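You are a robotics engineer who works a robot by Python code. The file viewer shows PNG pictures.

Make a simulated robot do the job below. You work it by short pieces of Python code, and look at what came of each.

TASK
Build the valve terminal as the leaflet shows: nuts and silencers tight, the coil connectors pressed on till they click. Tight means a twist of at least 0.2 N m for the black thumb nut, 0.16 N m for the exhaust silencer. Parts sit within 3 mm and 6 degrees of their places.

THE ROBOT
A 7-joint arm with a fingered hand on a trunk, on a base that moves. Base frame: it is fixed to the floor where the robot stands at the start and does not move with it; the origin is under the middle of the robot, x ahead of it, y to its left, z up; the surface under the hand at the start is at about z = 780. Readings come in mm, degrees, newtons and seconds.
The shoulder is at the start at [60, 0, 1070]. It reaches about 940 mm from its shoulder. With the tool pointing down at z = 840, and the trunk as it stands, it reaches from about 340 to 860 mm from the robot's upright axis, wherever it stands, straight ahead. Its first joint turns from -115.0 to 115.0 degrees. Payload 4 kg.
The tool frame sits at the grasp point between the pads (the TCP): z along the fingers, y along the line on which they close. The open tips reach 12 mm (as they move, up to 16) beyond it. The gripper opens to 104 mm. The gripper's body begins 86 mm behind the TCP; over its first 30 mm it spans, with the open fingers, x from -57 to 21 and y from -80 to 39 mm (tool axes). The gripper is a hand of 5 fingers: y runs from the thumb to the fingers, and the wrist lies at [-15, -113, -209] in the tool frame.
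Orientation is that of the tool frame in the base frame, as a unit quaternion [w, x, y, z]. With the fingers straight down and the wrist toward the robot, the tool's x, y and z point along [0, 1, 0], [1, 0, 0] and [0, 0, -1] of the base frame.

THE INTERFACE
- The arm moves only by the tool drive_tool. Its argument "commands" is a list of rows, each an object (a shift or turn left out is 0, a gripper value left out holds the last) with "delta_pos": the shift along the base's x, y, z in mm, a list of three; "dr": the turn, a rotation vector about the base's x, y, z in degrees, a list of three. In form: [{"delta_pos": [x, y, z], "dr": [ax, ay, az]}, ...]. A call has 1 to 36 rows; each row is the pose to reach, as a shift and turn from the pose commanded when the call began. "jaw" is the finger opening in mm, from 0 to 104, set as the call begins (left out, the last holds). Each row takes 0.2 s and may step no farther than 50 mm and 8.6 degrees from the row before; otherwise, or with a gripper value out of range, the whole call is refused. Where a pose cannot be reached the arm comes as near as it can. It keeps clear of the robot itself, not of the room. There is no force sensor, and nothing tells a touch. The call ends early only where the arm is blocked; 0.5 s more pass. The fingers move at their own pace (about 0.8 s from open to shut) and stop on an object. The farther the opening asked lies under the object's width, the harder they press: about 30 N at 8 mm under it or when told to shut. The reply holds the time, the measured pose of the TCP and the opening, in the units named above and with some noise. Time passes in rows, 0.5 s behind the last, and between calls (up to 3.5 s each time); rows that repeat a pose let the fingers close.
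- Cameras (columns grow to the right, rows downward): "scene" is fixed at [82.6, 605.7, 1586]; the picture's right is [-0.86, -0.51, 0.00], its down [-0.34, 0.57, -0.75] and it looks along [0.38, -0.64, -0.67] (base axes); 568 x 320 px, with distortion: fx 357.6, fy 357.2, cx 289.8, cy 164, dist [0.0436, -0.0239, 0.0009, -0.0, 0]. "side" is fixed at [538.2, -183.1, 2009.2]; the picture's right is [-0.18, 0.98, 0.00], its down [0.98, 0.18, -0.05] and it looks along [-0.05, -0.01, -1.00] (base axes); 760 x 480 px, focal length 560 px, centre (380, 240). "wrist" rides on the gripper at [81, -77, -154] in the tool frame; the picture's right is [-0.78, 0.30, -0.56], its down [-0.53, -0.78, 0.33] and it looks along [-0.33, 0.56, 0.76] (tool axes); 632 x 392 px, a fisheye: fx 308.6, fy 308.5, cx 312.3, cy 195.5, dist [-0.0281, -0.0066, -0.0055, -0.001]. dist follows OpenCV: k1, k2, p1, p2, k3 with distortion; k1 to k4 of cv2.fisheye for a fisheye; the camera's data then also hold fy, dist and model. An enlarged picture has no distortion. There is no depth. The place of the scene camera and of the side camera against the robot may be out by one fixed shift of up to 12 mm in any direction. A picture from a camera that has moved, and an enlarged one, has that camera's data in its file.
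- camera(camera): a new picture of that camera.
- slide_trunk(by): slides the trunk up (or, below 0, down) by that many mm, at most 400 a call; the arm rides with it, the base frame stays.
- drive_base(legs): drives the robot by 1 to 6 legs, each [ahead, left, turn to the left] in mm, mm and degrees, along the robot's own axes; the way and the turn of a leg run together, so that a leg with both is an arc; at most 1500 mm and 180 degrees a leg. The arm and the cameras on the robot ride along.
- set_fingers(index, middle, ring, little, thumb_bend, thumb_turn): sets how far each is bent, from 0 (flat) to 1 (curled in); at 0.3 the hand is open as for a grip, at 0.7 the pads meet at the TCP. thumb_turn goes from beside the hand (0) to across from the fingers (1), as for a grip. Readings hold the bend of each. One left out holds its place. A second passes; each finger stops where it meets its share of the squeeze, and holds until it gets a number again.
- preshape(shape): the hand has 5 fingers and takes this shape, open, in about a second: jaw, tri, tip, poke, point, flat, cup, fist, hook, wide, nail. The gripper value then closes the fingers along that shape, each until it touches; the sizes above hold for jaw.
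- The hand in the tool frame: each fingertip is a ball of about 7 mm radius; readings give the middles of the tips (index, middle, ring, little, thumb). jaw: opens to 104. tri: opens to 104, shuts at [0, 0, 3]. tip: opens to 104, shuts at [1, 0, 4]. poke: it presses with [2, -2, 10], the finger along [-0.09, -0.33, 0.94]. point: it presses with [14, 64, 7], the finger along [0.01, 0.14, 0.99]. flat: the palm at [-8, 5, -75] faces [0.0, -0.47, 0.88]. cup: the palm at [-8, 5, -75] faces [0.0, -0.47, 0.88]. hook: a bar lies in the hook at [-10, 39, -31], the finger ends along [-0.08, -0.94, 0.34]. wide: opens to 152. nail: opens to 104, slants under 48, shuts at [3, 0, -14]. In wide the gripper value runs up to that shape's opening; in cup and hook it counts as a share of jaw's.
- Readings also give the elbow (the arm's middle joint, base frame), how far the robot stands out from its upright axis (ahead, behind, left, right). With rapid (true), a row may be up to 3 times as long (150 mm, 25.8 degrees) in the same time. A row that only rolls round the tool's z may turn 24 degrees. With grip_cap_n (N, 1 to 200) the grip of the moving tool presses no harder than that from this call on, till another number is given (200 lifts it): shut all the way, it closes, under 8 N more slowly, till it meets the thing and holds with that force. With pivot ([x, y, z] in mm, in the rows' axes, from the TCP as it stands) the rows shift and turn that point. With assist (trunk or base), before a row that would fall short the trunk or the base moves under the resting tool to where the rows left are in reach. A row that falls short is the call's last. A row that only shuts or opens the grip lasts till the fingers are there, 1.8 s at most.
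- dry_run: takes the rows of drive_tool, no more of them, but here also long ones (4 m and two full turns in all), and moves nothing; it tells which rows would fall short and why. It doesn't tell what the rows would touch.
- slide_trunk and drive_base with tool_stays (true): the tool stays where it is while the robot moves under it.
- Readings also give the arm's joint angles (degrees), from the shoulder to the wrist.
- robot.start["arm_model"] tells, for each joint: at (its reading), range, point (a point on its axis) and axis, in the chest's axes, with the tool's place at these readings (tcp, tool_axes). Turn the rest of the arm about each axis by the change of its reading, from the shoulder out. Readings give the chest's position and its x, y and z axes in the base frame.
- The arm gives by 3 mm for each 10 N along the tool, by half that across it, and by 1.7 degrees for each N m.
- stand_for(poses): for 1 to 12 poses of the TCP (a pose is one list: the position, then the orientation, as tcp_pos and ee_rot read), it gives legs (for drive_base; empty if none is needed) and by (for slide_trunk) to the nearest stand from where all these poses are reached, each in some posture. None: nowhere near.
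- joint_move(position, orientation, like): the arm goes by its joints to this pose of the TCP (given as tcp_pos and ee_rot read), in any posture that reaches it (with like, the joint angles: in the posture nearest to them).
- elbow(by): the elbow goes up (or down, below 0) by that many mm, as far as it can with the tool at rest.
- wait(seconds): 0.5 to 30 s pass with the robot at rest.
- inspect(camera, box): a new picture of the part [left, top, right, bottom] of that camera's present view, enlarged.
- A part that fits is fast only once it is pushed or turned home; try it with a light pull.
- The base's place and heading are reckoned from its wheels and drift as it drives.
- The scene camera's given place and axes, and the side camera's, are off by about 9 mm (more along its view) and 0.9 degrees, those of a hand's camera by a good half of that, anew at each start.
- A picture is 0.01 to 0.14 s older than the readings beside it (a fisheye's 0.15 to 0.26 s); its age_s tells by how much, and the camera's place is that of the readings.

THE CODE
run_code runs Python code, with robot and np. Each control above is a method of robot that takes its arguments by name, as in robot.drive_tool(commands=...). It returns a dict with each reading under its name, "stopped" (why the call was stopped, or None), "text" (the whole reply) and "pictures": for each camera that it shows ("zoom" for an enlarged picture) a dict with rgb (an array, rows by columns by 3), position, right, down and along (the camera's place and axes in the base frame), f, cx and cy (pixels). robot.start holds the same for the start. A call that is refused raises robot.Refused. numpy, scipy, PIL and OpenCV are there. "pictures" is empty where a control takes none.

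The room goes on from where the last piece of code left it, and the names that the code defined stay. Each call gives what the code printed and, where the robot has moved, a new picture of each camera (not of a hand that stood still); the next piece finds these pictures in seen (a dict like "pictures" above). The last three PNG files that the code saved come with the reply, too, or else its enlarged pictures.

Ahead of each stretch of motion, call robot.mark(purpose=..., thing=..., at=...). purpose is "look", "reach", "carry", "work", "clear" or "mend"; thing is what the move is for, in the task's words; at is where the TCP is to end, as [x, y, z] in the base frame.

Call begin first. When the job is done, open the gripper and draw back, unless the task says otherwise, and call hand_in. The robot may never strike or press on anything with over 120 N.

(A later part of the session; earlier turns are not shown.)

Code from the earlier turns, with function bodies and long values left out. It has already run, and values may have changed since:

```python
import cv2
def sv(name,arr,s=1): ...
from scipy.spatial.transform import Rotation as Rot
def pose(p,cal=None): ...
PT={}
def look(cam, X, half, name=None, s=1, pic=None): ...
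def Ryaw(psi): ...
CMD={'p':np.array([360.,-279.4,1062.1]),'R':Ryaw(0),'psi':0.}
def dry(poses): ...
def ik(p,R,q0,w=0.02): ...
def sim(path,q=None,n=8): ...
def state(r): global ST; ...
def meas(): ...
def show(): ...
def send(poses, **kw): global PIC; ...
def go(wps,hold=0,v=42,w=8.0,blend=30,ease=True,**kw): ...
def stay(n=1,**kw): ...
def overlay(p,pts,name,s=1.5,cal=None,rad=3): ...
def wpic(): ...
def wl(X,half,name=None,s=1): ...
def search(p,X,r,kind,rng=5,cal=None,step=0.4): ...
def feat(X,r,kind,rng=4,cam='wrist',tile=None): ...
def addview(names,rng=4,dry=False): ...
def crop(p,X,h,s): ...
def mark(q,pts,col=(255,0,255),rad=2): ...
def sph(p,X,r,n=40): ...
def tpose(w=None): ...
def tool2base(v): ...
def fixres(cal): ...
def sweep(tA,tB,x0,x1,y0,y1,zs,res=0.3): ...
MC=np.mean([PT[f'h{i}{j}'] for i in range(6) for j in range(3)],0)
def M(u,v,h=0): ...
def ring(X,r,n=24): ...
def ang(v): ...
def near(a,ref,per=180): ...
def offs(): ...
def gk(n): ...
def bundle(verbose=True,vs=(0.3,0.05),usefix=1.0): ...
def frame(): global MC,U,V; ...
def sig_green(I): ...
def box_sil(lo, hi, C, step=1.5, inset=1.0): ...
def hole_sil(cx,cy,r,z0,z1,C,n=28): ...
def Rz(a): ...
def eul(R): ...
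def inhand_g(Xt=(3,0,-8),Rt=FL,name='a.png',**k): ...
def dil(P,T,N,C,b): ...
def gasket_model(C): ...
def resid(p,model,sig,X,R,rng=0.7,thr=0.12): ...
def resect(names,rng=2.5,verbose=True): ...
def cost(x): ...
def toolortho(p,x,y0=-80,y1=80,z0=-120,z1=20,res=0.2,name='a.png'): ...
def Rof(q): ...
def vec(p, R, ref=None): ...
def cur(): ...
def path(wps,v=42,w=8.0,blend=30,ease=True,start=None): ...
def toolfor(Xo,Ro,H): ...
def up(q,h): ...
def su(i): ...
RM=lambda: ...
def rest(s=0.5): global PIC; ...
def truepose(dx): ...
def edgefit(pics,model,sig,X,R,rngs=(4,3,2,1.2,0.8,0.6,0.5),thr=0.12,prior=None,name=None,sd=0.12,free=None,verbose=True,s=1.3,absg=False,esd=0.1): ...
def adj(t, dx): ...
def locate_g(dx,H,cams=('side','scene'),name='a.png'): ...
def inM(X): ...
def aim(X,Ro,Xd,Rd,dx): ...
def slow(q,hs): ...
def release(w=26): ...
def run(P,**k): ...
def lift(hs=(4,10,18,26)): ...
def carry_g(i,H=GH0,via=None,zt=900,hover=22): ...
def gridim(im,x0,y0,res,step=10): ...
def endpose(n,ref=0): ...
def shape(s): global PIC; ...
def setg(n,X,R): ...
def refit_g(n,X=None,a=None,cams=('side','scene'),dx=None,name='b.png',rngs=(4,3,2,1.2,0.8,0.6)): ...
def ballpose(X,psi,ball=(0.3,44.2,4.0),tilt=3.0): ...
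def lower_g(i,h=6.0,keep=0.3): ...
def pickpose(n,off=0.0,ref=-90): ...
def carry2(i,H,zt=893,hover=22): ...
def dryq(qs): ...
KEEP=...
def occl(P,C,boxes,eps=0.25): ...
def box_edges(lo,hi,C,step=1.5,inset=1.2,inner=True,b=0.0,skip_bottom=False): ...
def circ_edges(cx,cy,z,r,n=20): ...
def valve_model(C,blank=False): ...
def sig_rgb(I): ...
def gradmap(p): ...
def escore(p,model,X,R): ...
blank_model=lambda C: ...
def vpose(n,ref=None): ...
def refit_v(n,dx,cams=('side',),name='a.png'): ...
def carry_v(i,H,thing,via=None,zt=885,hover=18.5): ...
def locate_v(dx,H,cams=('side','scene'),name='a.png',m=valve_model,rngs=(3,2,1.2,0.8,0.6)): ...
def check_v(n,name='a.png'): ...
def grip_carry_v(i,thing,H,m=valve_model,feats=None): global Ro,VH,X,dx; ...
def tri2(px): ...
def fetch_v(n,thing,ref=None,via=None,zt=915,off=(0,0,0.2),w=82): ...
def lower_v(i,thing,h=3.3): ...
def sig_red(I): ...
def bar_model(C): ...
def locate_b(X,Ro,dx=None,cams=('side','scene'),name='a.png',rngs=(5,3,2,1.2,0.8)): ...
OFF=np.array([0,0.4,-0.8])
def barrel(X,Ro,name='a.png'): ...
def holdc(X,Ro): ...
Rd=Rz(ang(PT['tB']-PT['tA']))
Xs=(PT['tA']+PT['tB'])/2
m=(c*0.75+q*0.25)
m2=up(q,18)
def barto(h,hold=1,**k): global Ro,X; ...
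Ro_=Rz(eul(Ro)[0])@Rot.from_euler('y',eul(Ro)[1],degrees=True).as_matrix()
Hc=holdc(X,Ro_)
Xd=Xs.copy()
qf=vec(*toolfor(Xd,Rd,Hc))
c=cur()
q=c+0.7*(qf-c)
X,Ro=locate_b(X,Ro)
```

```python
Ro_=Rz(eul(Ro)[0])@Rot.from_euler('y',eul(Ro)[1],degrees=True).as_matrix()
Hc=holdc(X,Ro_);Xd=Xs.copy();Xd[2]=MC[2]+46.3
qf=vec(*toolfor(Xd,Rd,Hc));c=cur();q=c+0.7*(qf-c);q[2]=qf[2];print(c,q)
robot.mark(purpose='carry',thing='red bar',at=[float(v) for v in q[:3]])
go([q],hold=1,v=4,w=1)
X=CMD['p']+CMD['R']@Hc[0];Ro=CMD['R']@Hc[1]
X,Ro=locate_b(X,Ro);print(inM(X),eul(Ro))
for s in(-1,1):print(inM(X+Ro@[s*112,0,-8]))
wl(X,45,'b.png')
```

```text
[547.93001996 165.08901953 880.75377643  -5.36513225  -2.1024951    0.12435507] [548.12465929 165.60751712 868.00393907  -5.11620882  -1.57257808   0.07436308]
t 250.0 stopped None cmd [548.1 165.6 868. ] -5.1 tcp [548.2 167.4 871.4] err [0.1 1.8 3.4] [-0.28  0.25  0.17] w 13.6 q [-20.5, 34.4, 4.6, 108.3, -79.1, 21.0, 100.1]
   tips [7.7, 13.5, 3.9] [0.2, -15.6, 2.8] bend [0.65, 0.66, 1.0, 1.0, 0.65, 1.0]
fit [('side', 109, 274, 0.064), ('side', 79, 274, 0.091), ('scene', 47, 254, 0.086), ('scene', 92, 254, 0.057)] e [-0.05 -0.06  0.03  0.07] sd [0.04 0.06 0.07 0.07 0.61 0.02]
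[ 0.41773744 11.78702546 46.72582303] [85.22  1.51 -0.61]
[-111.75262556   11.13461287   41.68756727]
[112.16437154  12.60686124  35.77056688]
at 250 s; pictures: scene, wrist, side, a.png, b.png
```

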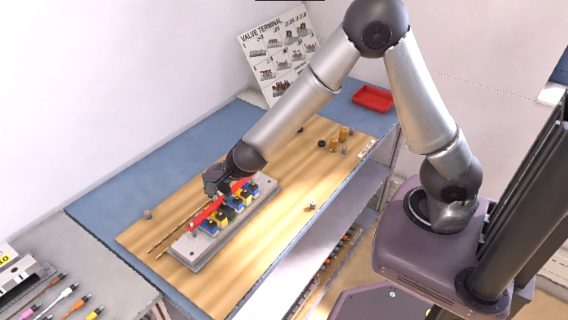

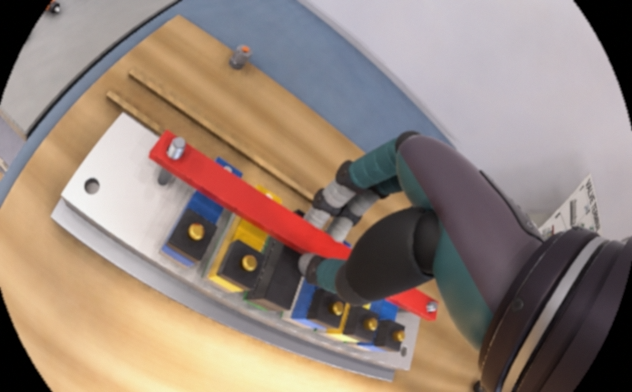

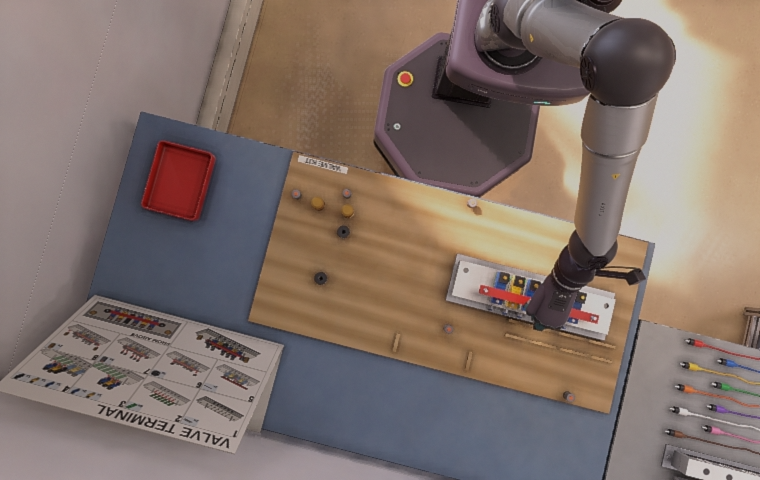

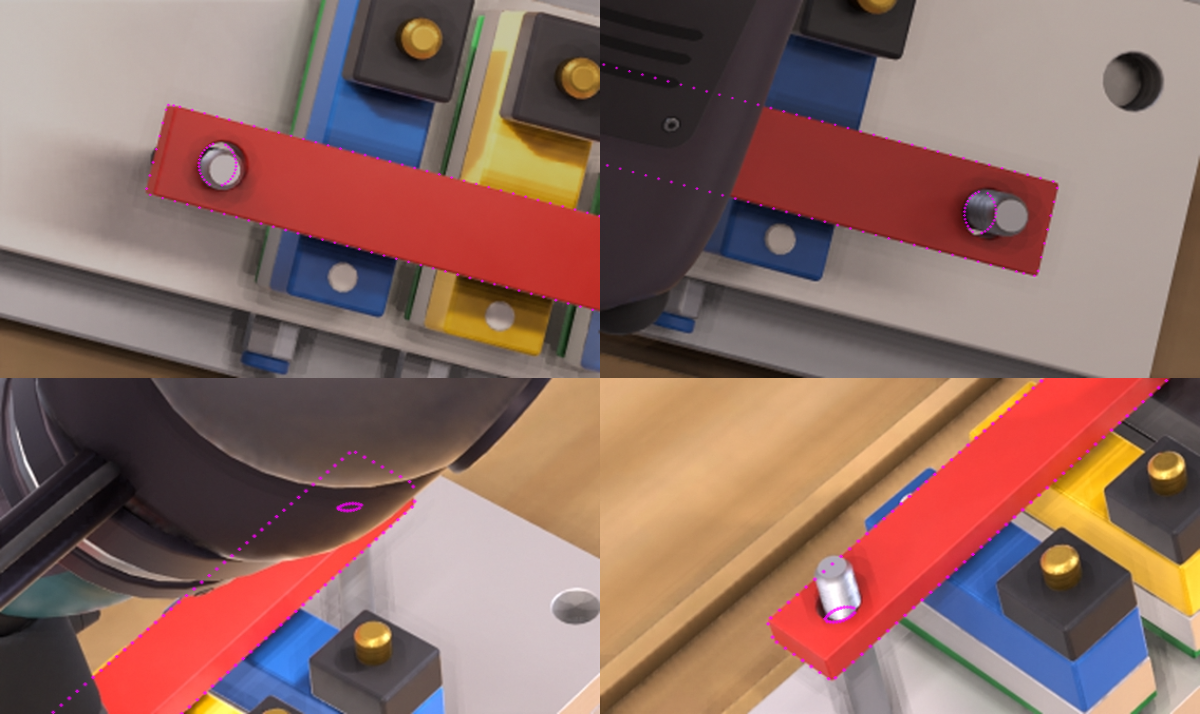

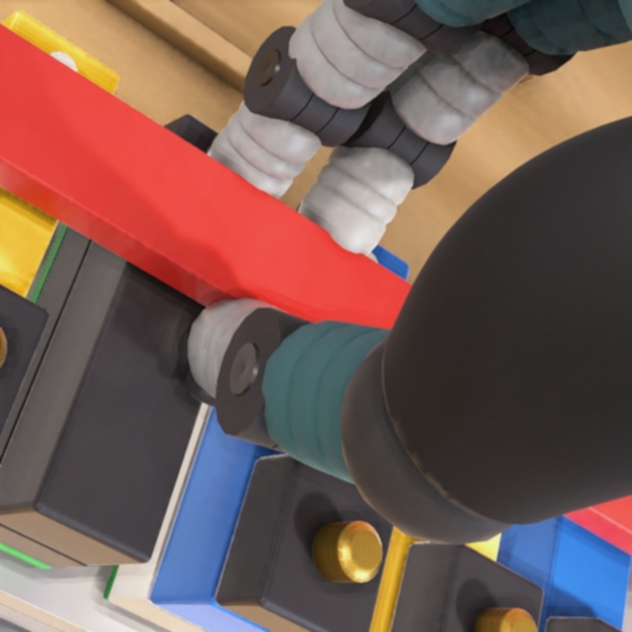

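```python
print(KEEP.keys(),[type(v) for v in KEEP.values()])
ims=[]
for n in['n1','n2']:
    t=KEEP[n];print(t['rgb'].shape,pose(t)[0]-PT[n])
    ims.append(cv2.resize(t['rgb'],(600,600)))
sv('a.png',np.hstack(ims))
sv('b.png',np.vstack([np.hstack([cv2.resize(look(c,PT[n]-[0,0,6],22)['rgb'],(720,int(720*(320/568 if c=='scene' else 480/760)))) for n in['n1','n2']]) for c in['scene','side']]))
```

```text
dict_keys(['sil1', 'sil2', 'n1', 'c2', 'c1', 'n2', 'barA', 'barB']) [<class 'dict'>, <class 'dict'>, <class 'dict'>, <class 'dict'>, <class 'dict'>, <class 'dict'>, <class 'dict'>, <class 'dict'>]
(632, 632, 3) [-35.96913505  38.16814748 134.84748376]
(632, 632, 3) [ -5.24446365 -28.5448979  166.75712454]
at 250 s; pictures: a.png, b.png
```

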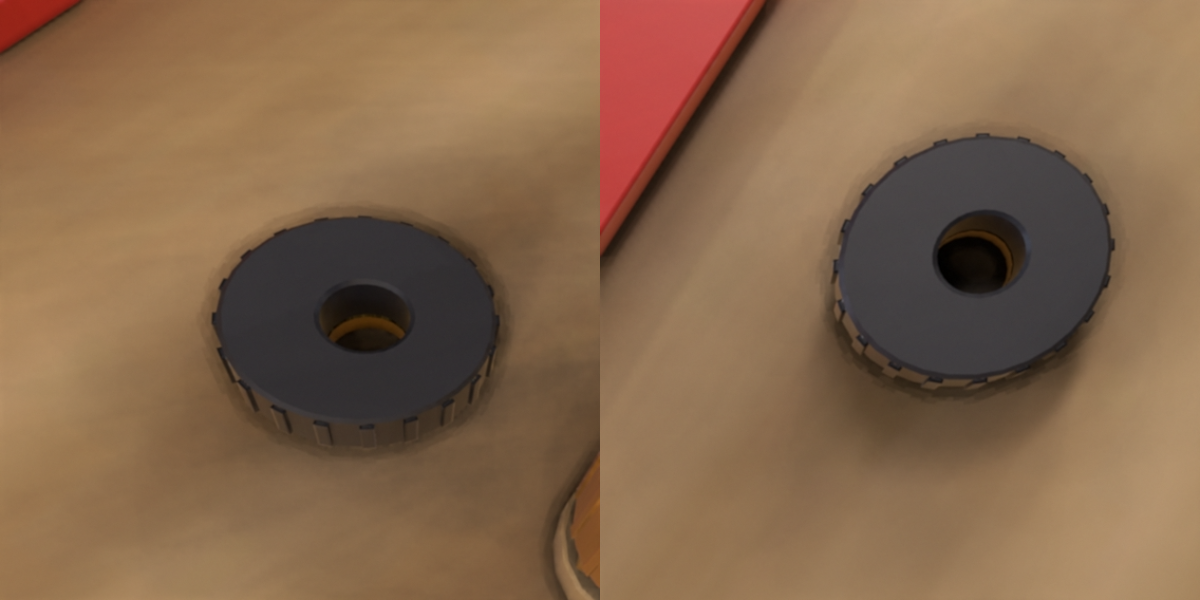

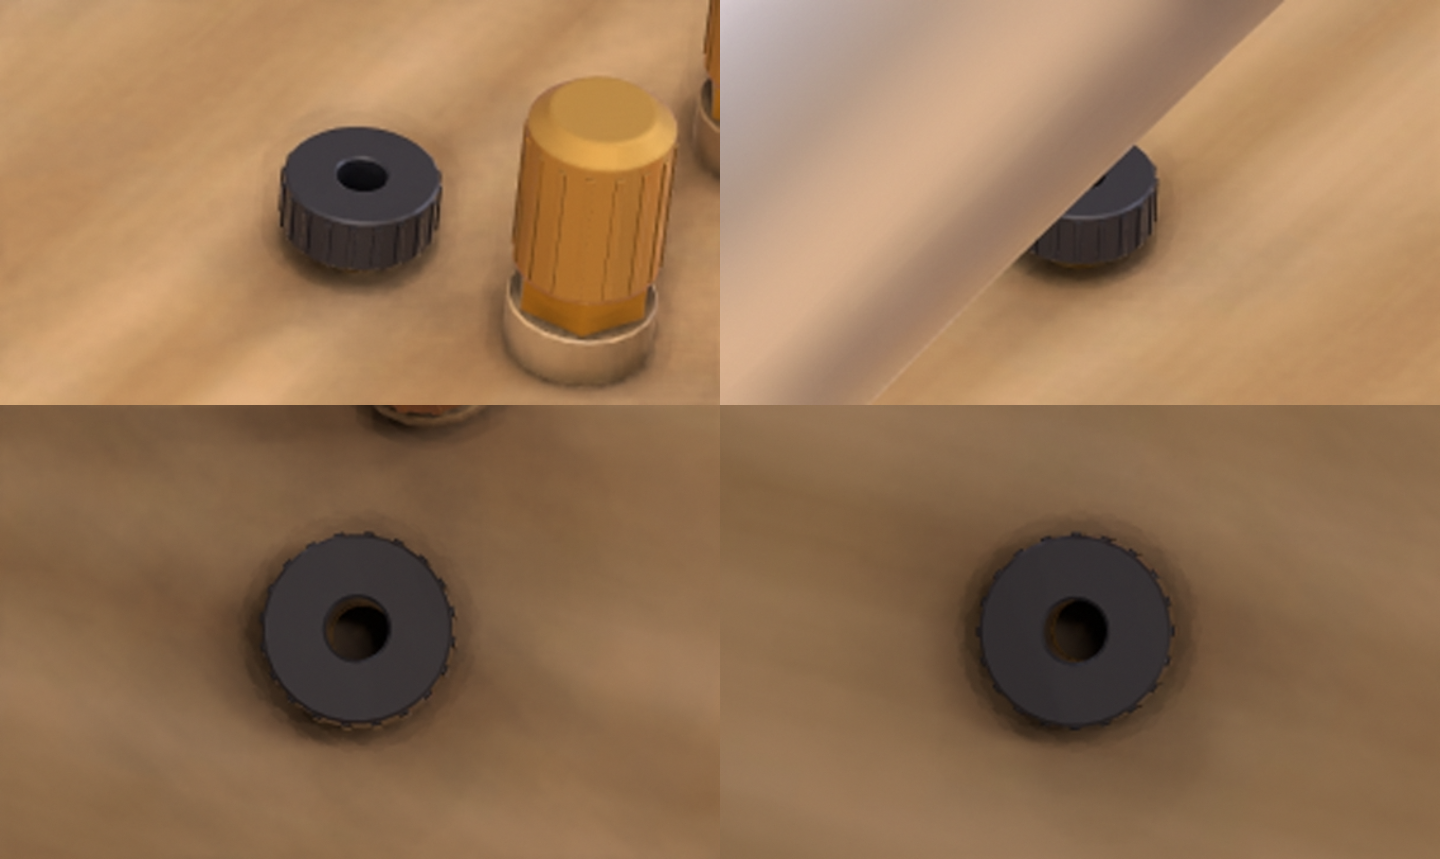

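```python
def cyl_edges(r,z0,z1,C,top=True,bot=True,sil=True,n=48,rt=None):
    P=[];T=[];N=[];ph=np.arctan2(C[1],C[0]);d=np.hypot(C[0],C[1]);half=np.arccos(min(r/d,1))
    for t in np.linspace(-np.pi,np.pi,n,endpoint=False):
        e=np.array([np.cos(ph+t),np.sin(ph+t),0]);tg=np.array([-e[1],e[0],0])
        if top is True or (top=='back' and abs(t)>half+0.1): P.append((rt or r)*e+[0,0,z1]);T.append(tg);N.append(e)
        if bot and abs(t)<half-0.1: P.append(r*e+[0,0,z0]);T.append(tg);N.append(e)
    if sil and d>r*1.5:
        for s in(-1,1):
            e=np.array([np.cos(ph+s*half),np.sin(ph+s*half),0])
            for z in np.arange(z0+1,z1-0.9,1.5): P.append(r*e+[0,0,z]);T.append(np.array([0,0,1.]));N.append(e)
    return P,T,N
ND=dict(r=14.0,T=11.6,h=4.6)
def nut_model(C):
    P,T,N=cyl_edges(ND['r'],-ND['T'],0,C,top='back')
    a,b,c=circ_edges(0,0,0,ND['h'],24);return np.array(P+a),np.array(T+b),np.array(N+[-v for v in c])
ps=[look('scene',PT['n1']-[0,0,6],16),look('side',PT['n1'],16),KEEP['n1']]
ims=[]
for p in ps:
    q=crop(p,PT['n1']-[0,0,5],22*p['f']/np.linalg.norm(PT['n1']-pose(p)[0]),1);q=crop(p,PT['n1']-[0,0,5],q['rgb'].shape[0]/2,600/q['rgb'].shape[0])
    im=mark(q,PT['n1']+nut_model(pose(p)[0]-PT['n1'])[0],rad=1);ims.append(cv2.resize(im,(600,600)))
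sv('a.png',np.hstack(ims))
```

```text
at 250 s; pictures: a.png
```

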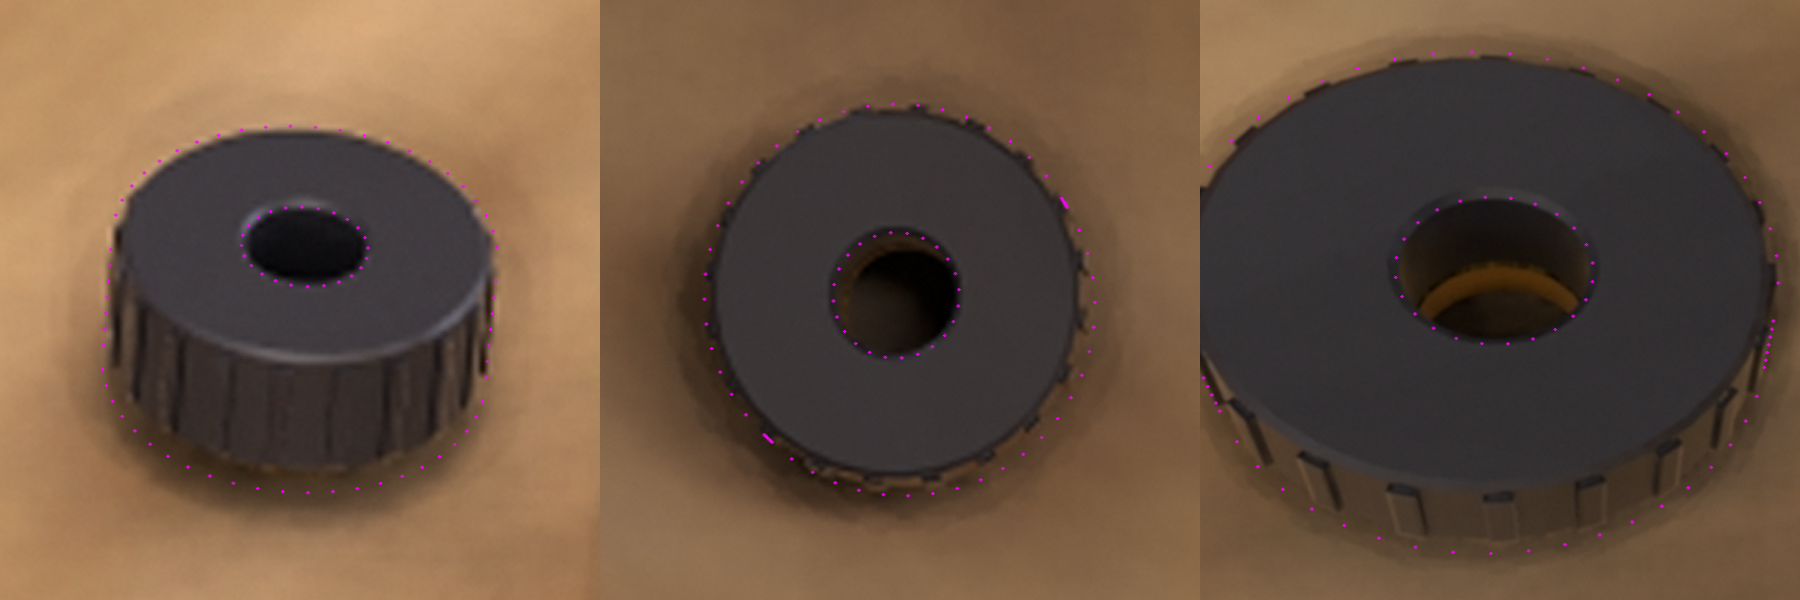

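```python
ND.update(r=13.6,T=9.8)
c=cur()
def sweep(P,ps,pre=[]):
    qs=list(pre)+[[*P,p] for p in ps]
    # dry rows are given relative to the present pose
    rr=robot.dry_run(commands=[dict(delta_pos=[float(v) for v in np.array(q[:3])-CMD['p']],dr=[float(v) for v in np.degrees(Rot.from_matrix(Rof(np.array(list(q)+[0,0][:6-len(q)]))@CMD['R'].T).as_rotvec())]) for q in qs])
    print(np.round(P),list(ps),'\n  ',rr['text'].split('fingertips')[0][:700]);return rr
for n in['tA','tB']:
    P=PT[n]+[0,0,3]
    rr=sweep(P,range(0,171,15));sweep(P,range(0,-181,-15))
sweep(PT['n1'],range(0,140,15));sweep(PT['n2'],range(0,140,15))
print(rr.keys())
```

```text
[538.  47. 882.] [0, 15, 30, 45, 60, 75, 90, 105, 120, 135, 150, 165] 
   every row is in reach

[538.  47. 882.] [0, -15, -30, -45, -60, -75, -90, -105, -120, -135, -150, -165, -180] 
   every row is in reach

[555. 271. 882.] [0, 15, 30, 45, 60, 75, 90, 105, 120, 135, 150, 165] 
   every row is in reach

[555. 271. 882.] [0, -15, -30, -45, -60, -75, -90, -105, -120, -135, -150, -165, -180] 
   would fall short: row 12, 13 (row 12: joint 6, 7 at its end (1 is at the shoulder); short by 1.0 mm and 16.0 degrees; another posture of the arm reaches the last pose; with assist the robot looks for a place from which the rows are in reach)

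[ 466. -259.  802.] [0, 15, 30, 45, 60, 75, 90, 105, 120, 135] 
   every row is in reach

[ 572. -290.  802.] [0, 15, 30, 45, 60, 75, 90, 105, 120, 135] 
   would fall short: row 10 (row 10: joint 5, 6 at its end (1 is at the shoulder); short by 3.0 mm and 8.0 degrees; no clear posture reaches the last pose from here; it does with the base 100.0 mm ahead and 0.0 to the left; it does with the tool turned by [-11.0, -11.0, 0.0] degrees about the base axes; with assist the robot looks for a place from which the rows are in reach)

dict_keys(['stopped', 'text', 'every row is in reach', 'fingertips at the last pose, as now bent (base frame)', 'pictures'])
at 250 s; pictures: scene, wrist, side
```

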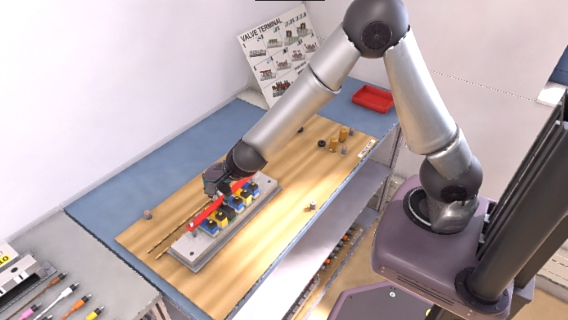

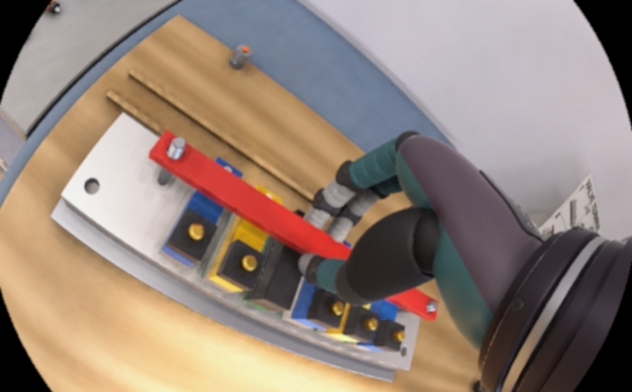

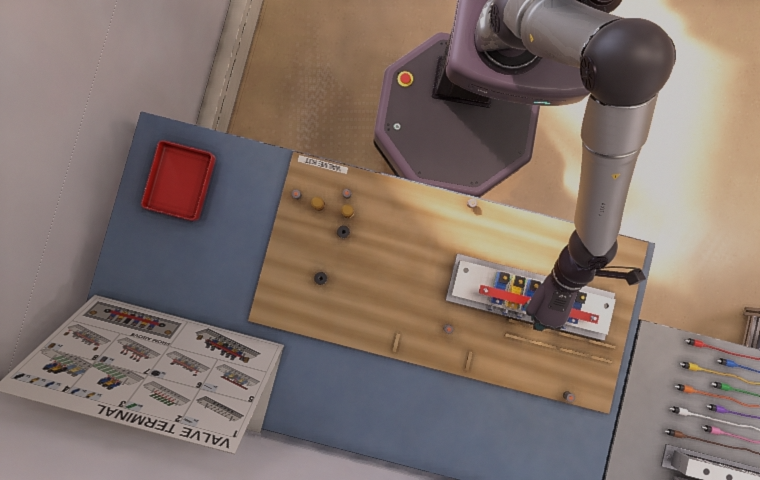

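```python
c=cur()
robot.mark(purpose='clear',thing='red bar',at=[float(v) for v in up(c,30)[:3]])
run(slow(c,(2,3,4,10,20,32)),jaw=27)
X,Ro=locate_b(Xs*[1,1,0]+[0,0,MC[2]+42],Rd);print(inM(X),eul(Ro))
for s in(-1,1):print(inM(X+Ro@[s*112,0,-8]))
def nutq(Xn,psi,zt=-1.3): R=Ryaw(psi);return np.array([*(Xn-R@[0,-1.0,zt]-OFF),psi,0,0])
if abs(inM(X)[2]-42)<1.5:
    q=nutq(PT['n2'],20);c=cur();print(q)
    robot.mark(purpose='reach',thing='black thumb nut',at=[float(v) for v in q[:3]])
    m=c*0.75+q*0.25;m[2]=c[2]+25
    go([m,up(q,55),q],hold=1,jaw=44,blend=45)
    wl(PT['n2'],45,'b.png')
```

```text
t 251.7 stopped None cmd [548.1 165.6 900. ] -5.1 tcp [547.7 168.3 900.3] err [-0.4  2.7  0.3] [-0.28  0.25  0.08] w 26.9 q [-17.4, 30.5, 8.5, 108.0, -70.5, 23.7, 90.0]
   tips [9.2, 20.0, 3.7] [0.1, -20.9, 2.8] bend [0.6, 0.6, 0.95, 0.96, 0.6, 1.0]
fit [('side', 99, 274, 0.05), ('side', 68, 274, 0.073), ('scene', 76, 250, 0.045), ('scene', 90, 250, 0.042)] e [ 0.   -0.04  0.09  0.07] sd [0.04 0.05 0.06 0.06 0.55 0.01]
[ 0.35856724 12.06074009 41.3763053 ] [85.26 -0.05  0.12]
[-111.63189068   11.39107302   33.27143768]
[112.36421235  12.69561138  33.48121798]
[ 572.92558103 -289.75267164  801.23273333   20.            0.            0.        ]
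t 256.3 stopped None cmd [ 572.9 -289.8  801.2] 20.0 tcp [ 575.1 -289.6  801. ] err [ 2.2  0.2 -0.2] [ 0.07  0.09 -0.21] w 43.1 q [75.8, 79.1, 66.3, 79.8, -52.4, 36.1, -34.9]
   tips [9.3, 29.6, 4.0] [-0.4, -30.2, 2.9] bend [0.53, 0.54, 0.95, 0.96, 0.54, 1.0]
at 256 s; pictures: scene, wrist, side, a.png, b.png
```

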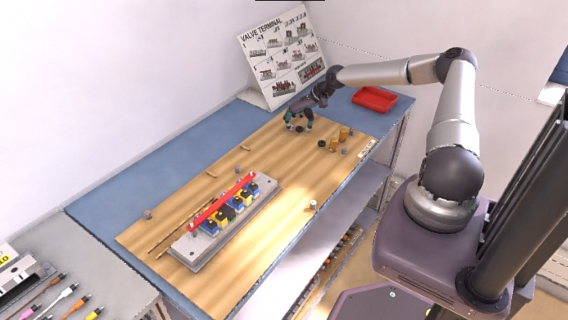

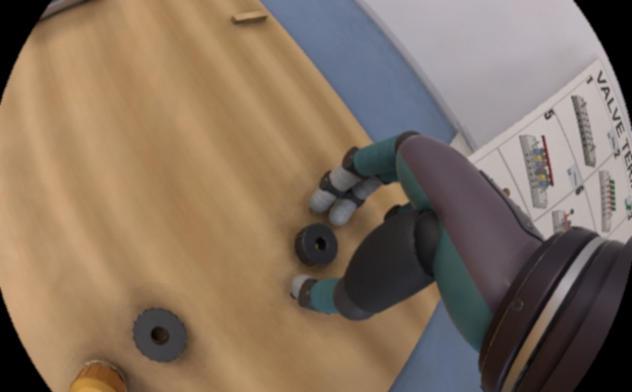

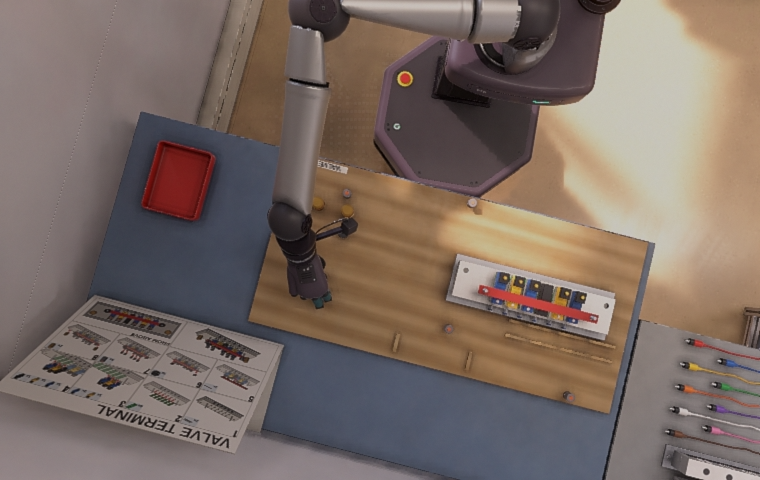

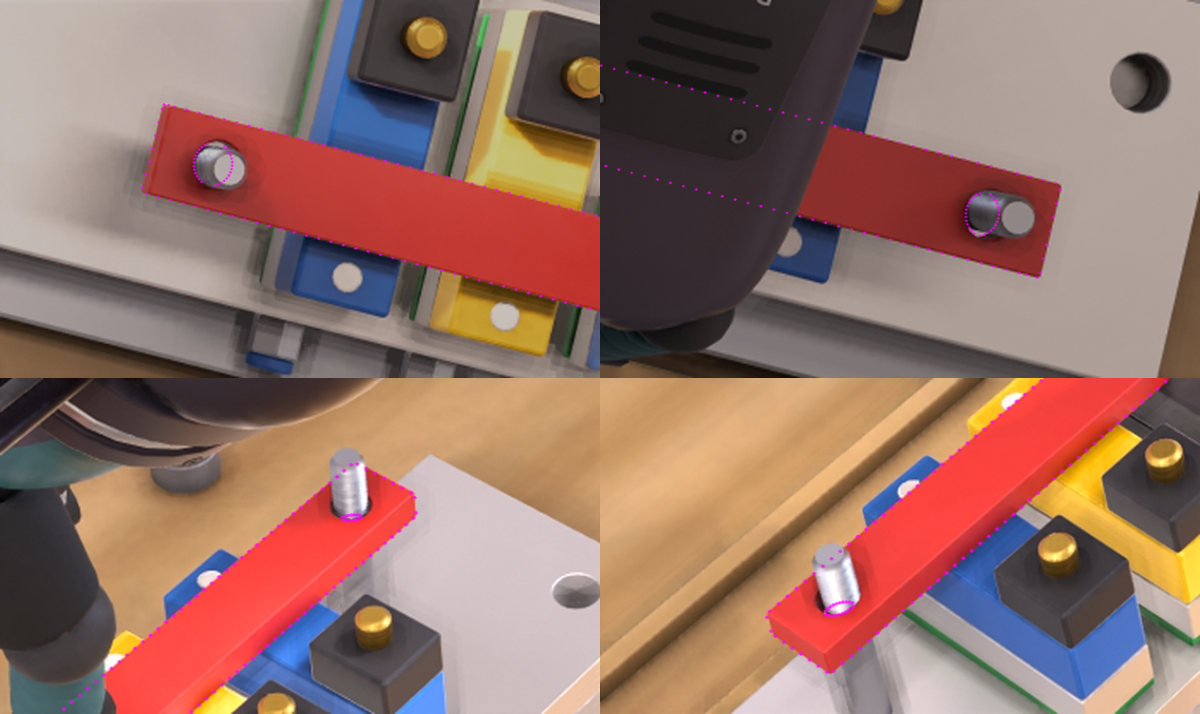

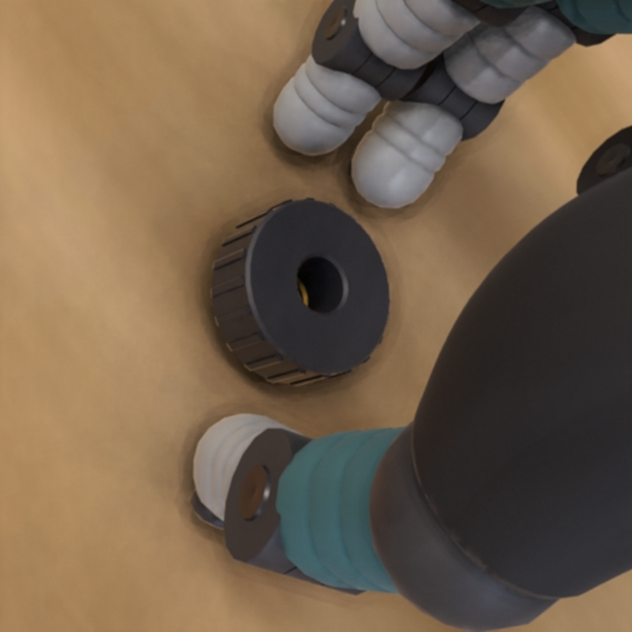

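```python
def nutfit(ps,X,Ro=np.eye(3),name='a.png',free=(1,1,1,0,0,0),prior=None,rngs=(3,2,1.2,0.8,0.6),thr=0.03):
    return edgefit(ps,nut_model,sig_rgb,X,Ro,rngs=rngs,thr=thr,free=free,name=name,prior=prior,esd=0.08)
dx=resect(['n1','n2','c4','c2','sA','tA'],rng=3.5)
p,R=truepose(dx);print(p,p-CMD['p'])
w=wl(PT['n2']-[0,0,4],24);Xn,_=nutfit([adj(w,dx)],PT['n2']);print(Xn-PT['n2'],(Xn-p)@R,(PT['n2']-p)@R)
w1=wl(PT['n1']-[0,0,4],24);Xn1,_=nutfit([adj(w1,dx)],PT['n1'],name='b.png');print(Xn1-PT['n1'])
```

```text
resect ['n1', 'n2'] true-reported [-1.97 -0.48 -0.69  0.    0.01  0.06] rms 0.005
[ 574.01755308 -290.06060775  798.95503348] [ 1.09197205 -0.30793611 -2.27769985]
fit [('wrist', 82, 82, 0.061)] e [0.09] sd [0.41 0.21 0.6 ]
[ 1.50197965 -0.71790628 -2.25648889] [-0.14943788 -0.61875259 -0.52051689] [ 1.04268616 -1.79109778 -2.77163248]
fit [('wrist', 68, 68, 0.104)] e [-0.04] sd [0.06 0.12 0.75]
[ 0.05705695 -0.57397947 -3.95794015]
at 256 s; pictures: a.png, b.png
```

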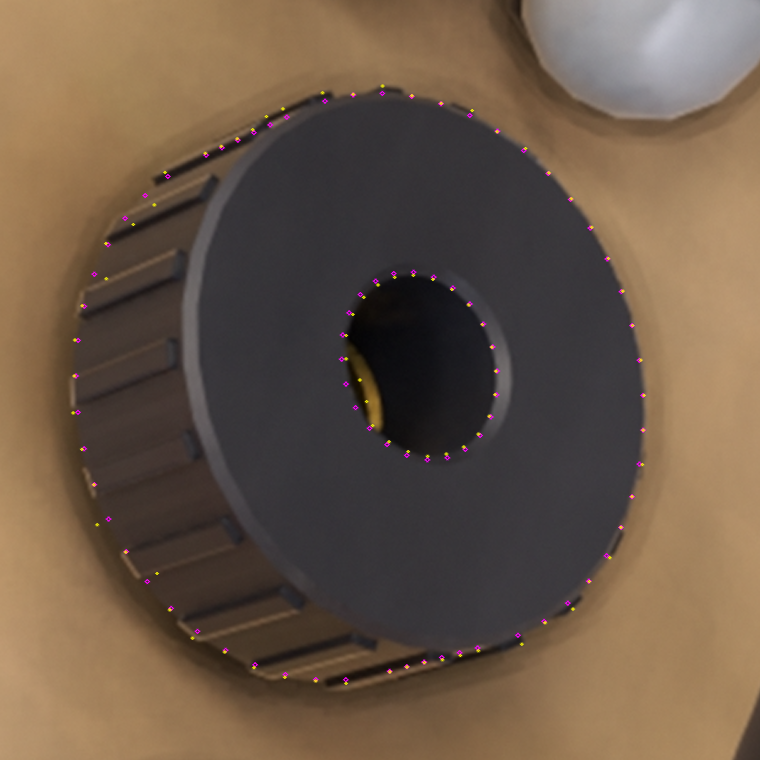

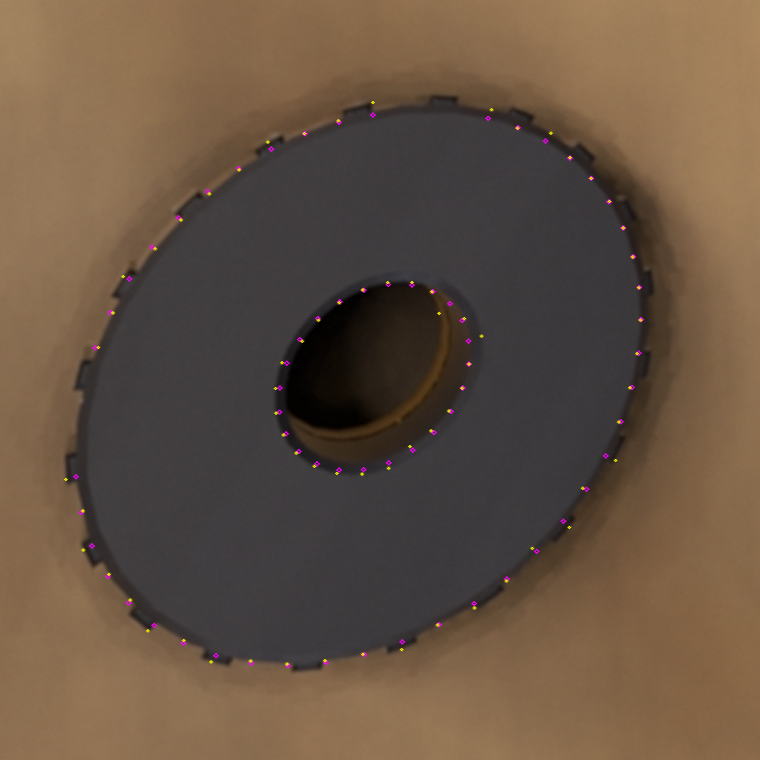

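```python
ND.update(r=13.4,T=9.8,h=4.5)
c=cur();q=c.copy();q[:3]+=CMD['R']@[0.8,-0.6,-1.0]
robot.mark(purpose='reach',thing='black thumb nut',at=[float(v) for v in q[:3]])
run(slow(q,(0,0)),jaw=0,grip_cap_n=14)
print(ST['fingertips'])
rest(0.5) if ST['gripper_width']>30 else None
w=wl(PT['n2']-[0,0,4],34,'b.png')
```

```text
t 257.4 stopped None cmd [ 572.1 -289.2  802.2] 20.0 tcp [ 572.1 -287.8  803.7] err [0.  1.4 1.5] [ 0.07  0.09 -0.21] w 20.3 q [76.0, 78.9, 66.3, 80.1, -52.4, 36.1, -34.8]
   tips [8.9, 17.0, 3.9] [-0.3, -18.8, 3.4] bend [0.62, 0.61, 0.95, 0.96, 0.62, 1.0]
[[8.9, 17.0, 3.9], [-8.1, 18.5, 4.1], [-25.8, -7.1, -55.0], [-36.1, -7.5, -62.5], [-0.3, -18.8, 3.4]]
at 257 s; pictures: scene, wrist, side, b.png
```

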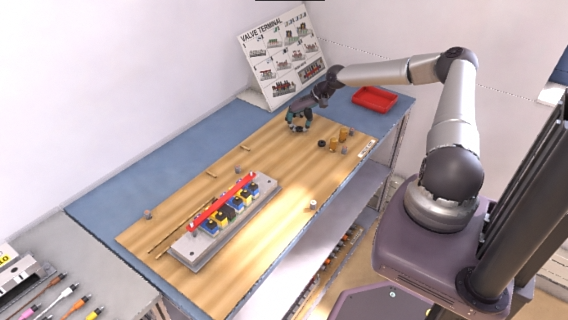

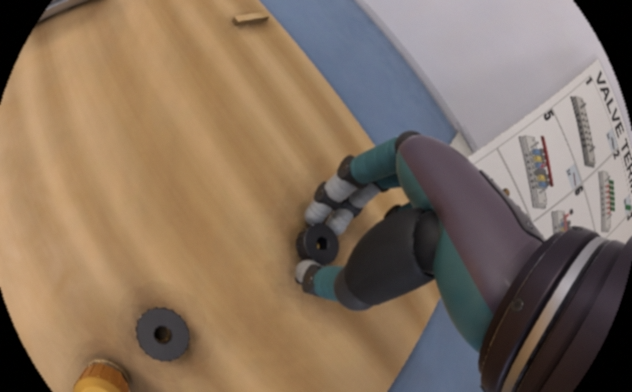

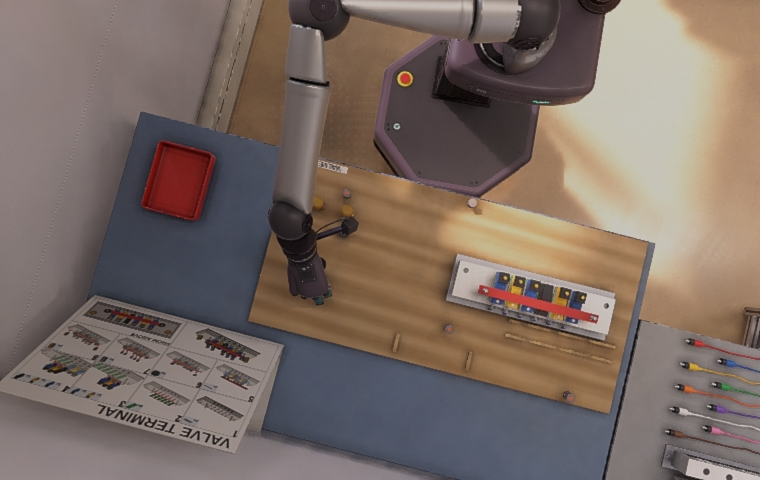

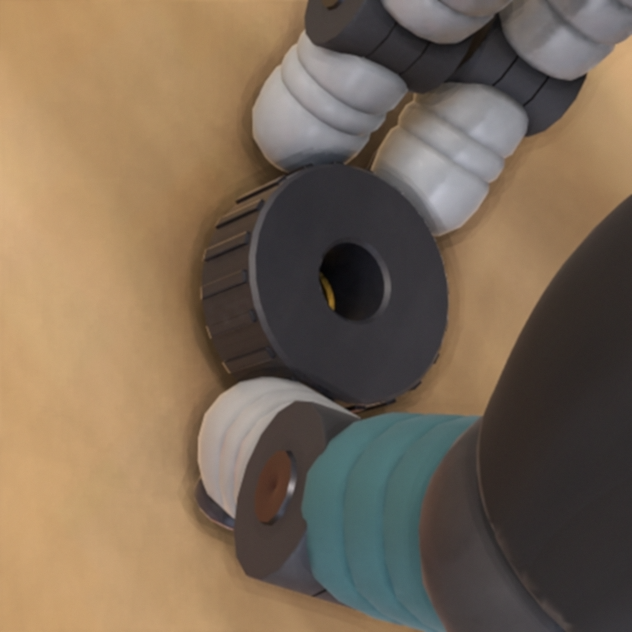

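```python
dx=resect(['n1'],rng=3.5);p,R=truepose(dx)
Xn,_=nutfit([adj(wl(PT['n2']-[0,0,4],24),dx)],PT['n2'],free=(1,1,0,0,0,0),name=None);Hn=(Xn-p)@R;print(Xn-PT['n2'],Hn,p-CMD['p'])
OFF=np.array([0.3,0.2,-0.8])
Xd=PT['tA']+[0,0,21];R=Ryaw(125);q=np.array([*(Xd-R@Hn-OFF),125,0,0]);print(q)
robot.mark(purpose='carry',thing='black thumb nut',at=[float(v) for v in q[:3]])
P,e=lift((4,12,24))
m=e*0.8+q*0.2;m[2]=q[2]+5
P+=path([m,up(q,35),q],start=e,blend=40);run(P+[P[-1]])
sv('b.png',np.hstack([wl(Xd-[0,0,12],36)['rgb'],cv2.resize(look('scene',Xd-[0,0,12],30)['rgb'],(1122,632))]))
```

```text
resect ['n1'] true-reported [-1.77  0.55 -0.07 -0.   -0.   -0.  ] rms 0.002
fit [('wrist', 76, 82, 0.065)] e [0.09] sd [0.06 0.06]
[1.09623412 0.01311961 0.        ] [-0.90675805  0.20669487 -0.42800141] [ 0.48983413  0.30729325 -0.92577767]
[537.21164863  46.58704596 900.09575833 125.           0.           0.        ]
t 262.5 stopped None cmd [537.2  46.6 900.1] 125.0 tcp [537.1  48.1 901.1] err [-0.1  1.5  1. ] [ 0.04  0.25 -0.34] w 18.7 q [41.3, 81.2, 85.7, 74.9, -43.4, 89.5, -92.2]
   tips [9.3, 14.5, 2.4] [1.5, -16.0, 2.8] bend [0.65, 0.63, 1.0, 1.0, 0.63, 1.0]
at 263 s; pictures: scene, wrist, side, b.png
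```

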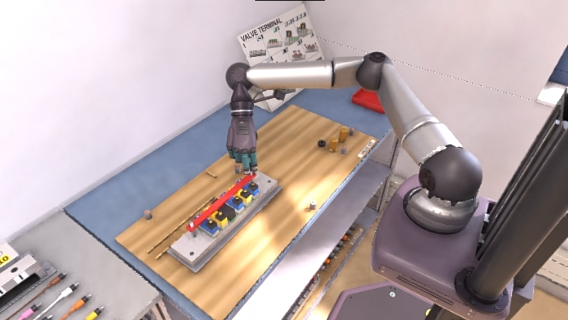

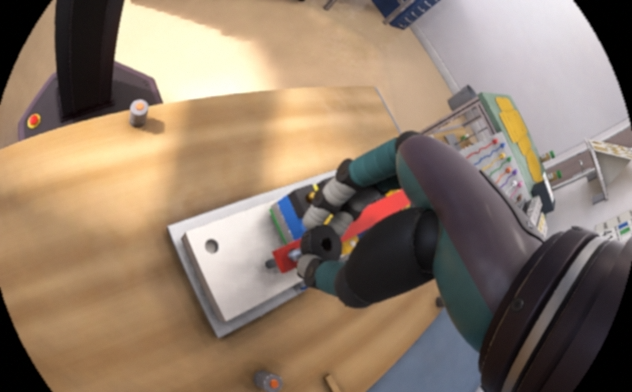

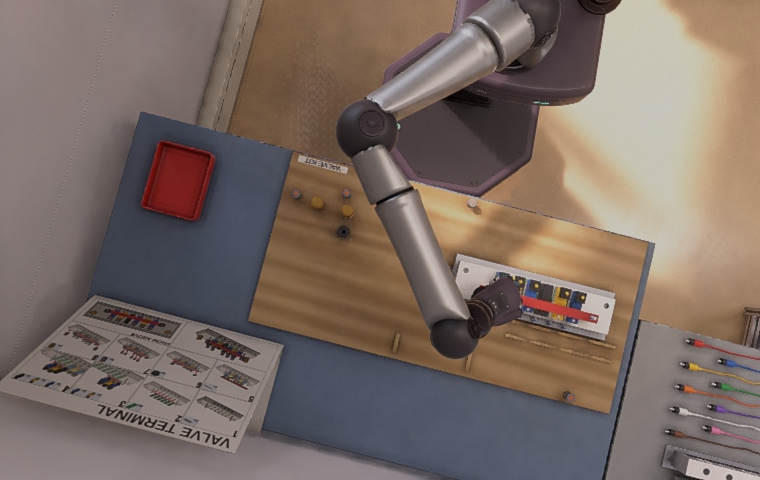

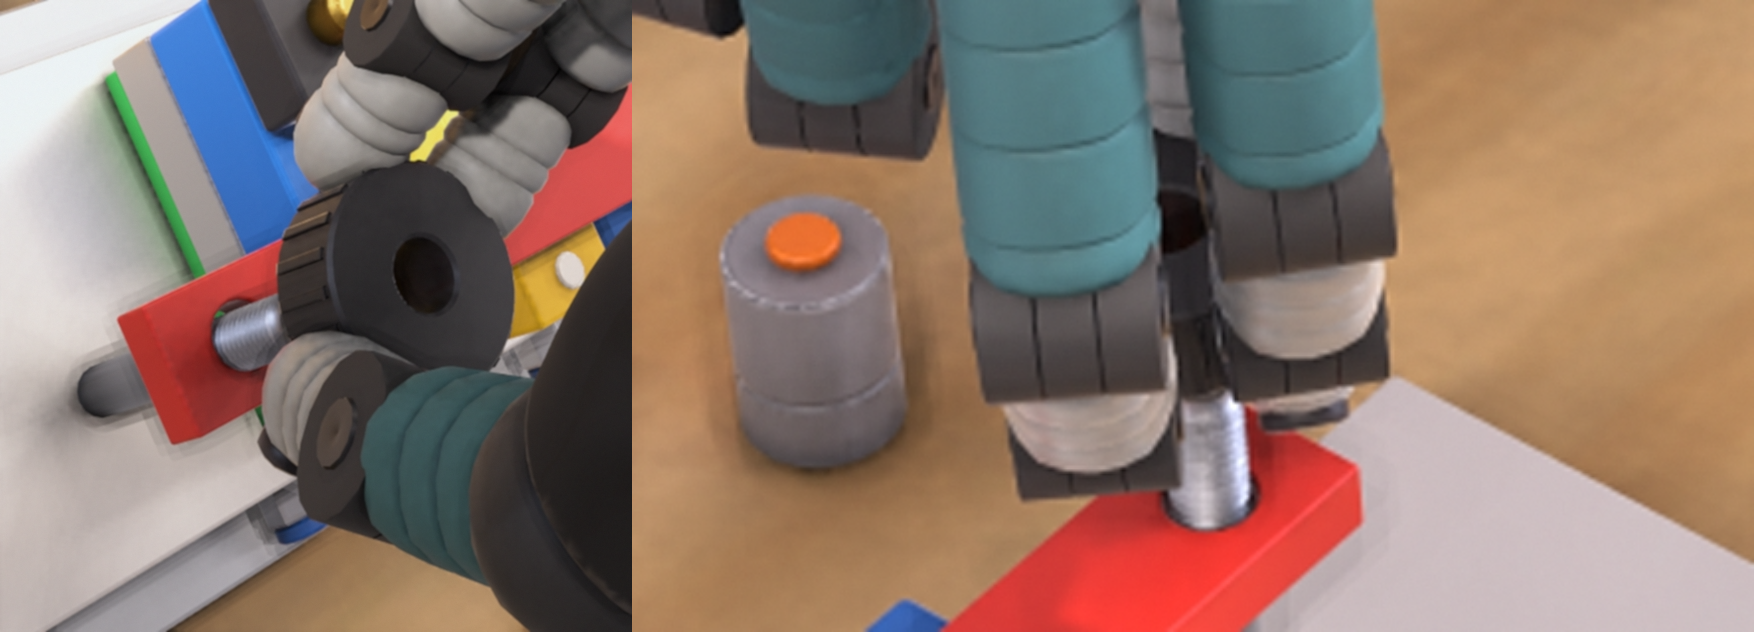

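```python
dx=resect(['sA','c3','c4','v0d','v1d','c5'],rng=3.5);p,R=truepose(dx);print(p-CMD['p'])
w=wl(p,24)
def nut_model(C):
    P,T,N=cyl_edges(ND['r'],-ND['T'],0,C,top='back')
    P2,T2,N2=cyl_edges(ND['r']-0.2,-ND['T'],0,C,top=True,bot=False,sil=False)
    k=[i for i,v in enumerate(P2) if v[:2]@C[:2]>0.2*ND['r']*np.hypot(*C[:2])]
    a,b,c=circ_edges(0,0,0,ND['h'],24);return np.array(P+a+[P2[i] for i in k]),np.array(T+b+[T2[i] for i in k]),np.array(N+[-v for v in c]+[N2[i] for i in k])
R0=Rot.from_rotvec(np.radians(12)*R[:,0]).as_matrix()
best=[]
for a in(-15,0,15):
  for b in (-10,0,10):
    R0=Rot.from_rotvec(np.radians(a)*R[:,0]+np.radians(b)*R[:,1]).as_matrix()
    Xn,Rn=edgefit([adj(w,dx)],nut_model,sig_rgb,p+R@Hn,R0,rngs=(3,2,1.2,0.8,0.6),thr=0.03,free=(1,1,1,1,1,0),prior=np.array([2,2,1.,30,30,30]),verbose=False,esd=0.08)
    print(a,b,((Xn-p)@R).round(2),np.degrees(Rn[:,2]@R).round(1)[:2])
Xn,Rn=edgefit([adj(w,dx)],nut_model,sig_rgb,Xn,Rn,rngs=(1.2,0.8,0.6),thr=0.03,free=(1,1,1,1,1,0),prior=np.array([2,2,1.,30,30,30]),name='a.png',esd=0.08)
```

```text
resect ['sA', 'c3', 'v1d'] true-reported [-1.72 -1.5  -1.71 -0.04  0.03  0.07] rms 0.007
[-1.03777128  1.28218669 -0.53590507]
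-15 -10 [-3.33  0.49 -1.62] [-1.6  1.2]
-15 0 [-3.33  0.48 -1.63] [-1.6  1.3]
-15 10 [-3.33  0.48 -1.64] [-1.6  1.3]
0 -10 [-3.33  0.49 -1.62] [-1.6  1.3]
0 0 [-3.33  0.48 -1.64] [-1.6  1.3]
0 10 [-3.32  0.48 -1.64] [-1.6  1.3]
15 -10 [-3.32  0.48 -1.65] [-1.6  1.3]
15 0 [-3.33  0.48 -1.64] [-1.6  1.3]
15 10 [-3.32  0.47 -1.66] [-1.6  1.3]
fit [('wrist', 87, 103, 0.058)] e [0.08] sd [0.1  0.44 0.59 0.69 0.85]
at 263 s; pictures: a.png
```

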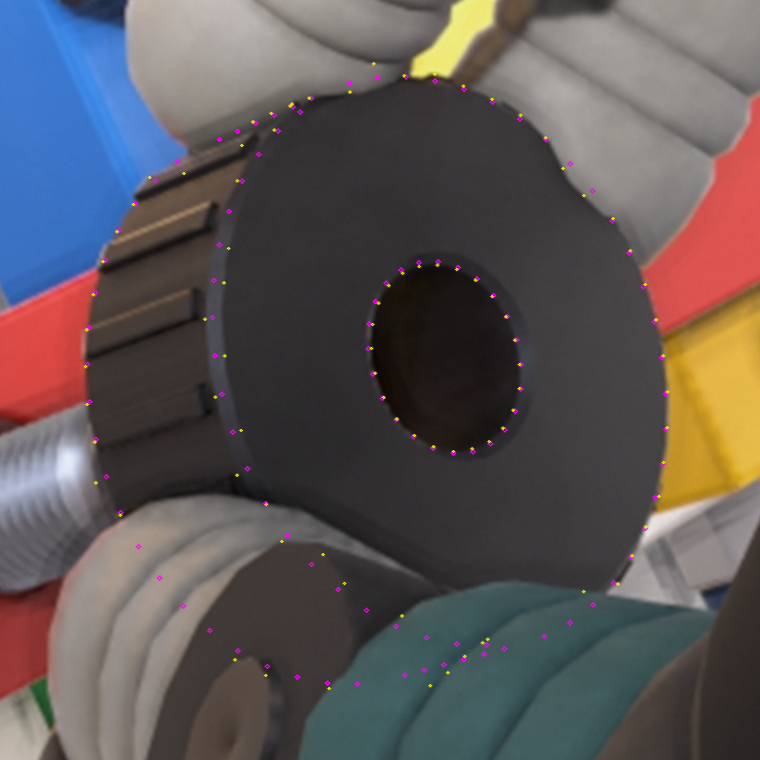

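```python
print(ST['fingertips'])
ps=look('scene',Xn-[0,0,8],18)
ims=[]
Cw=pose(adj(w,dx))[0];los=(Xn-Cw)/np.linalg.norm(Xn-Cw)
q_=crop(ps,Xn-[0,0,10],150,2.4)
im=mark(q_,Xn+nut_model((pose(ps)[0]-Xn)@Rn)[0]@Rn.T,rad=1);q_['rgb']=im
im=mark(q_,np.vstack([ring(PT['tA'],3),ring(PT['tA']-[0,0,15],4)]),(0,255,0),1)
sv('a.png',np.clip((im/255.)**0.6*255,0,255).astype(np.uint8))
print(Xn-PT['tA'])
```

```text
[[9.3, 14.5, 2.4], [-9.5, 17.4, 3.2], [-25.1, -3.6, -66.6], [-37.2, -4.3, -70.4], [1.5, -16.0, 2.8]]
[ 0.45716246  2.38421947 22.8824263 ]
at 263 s; pictures: a.png
```

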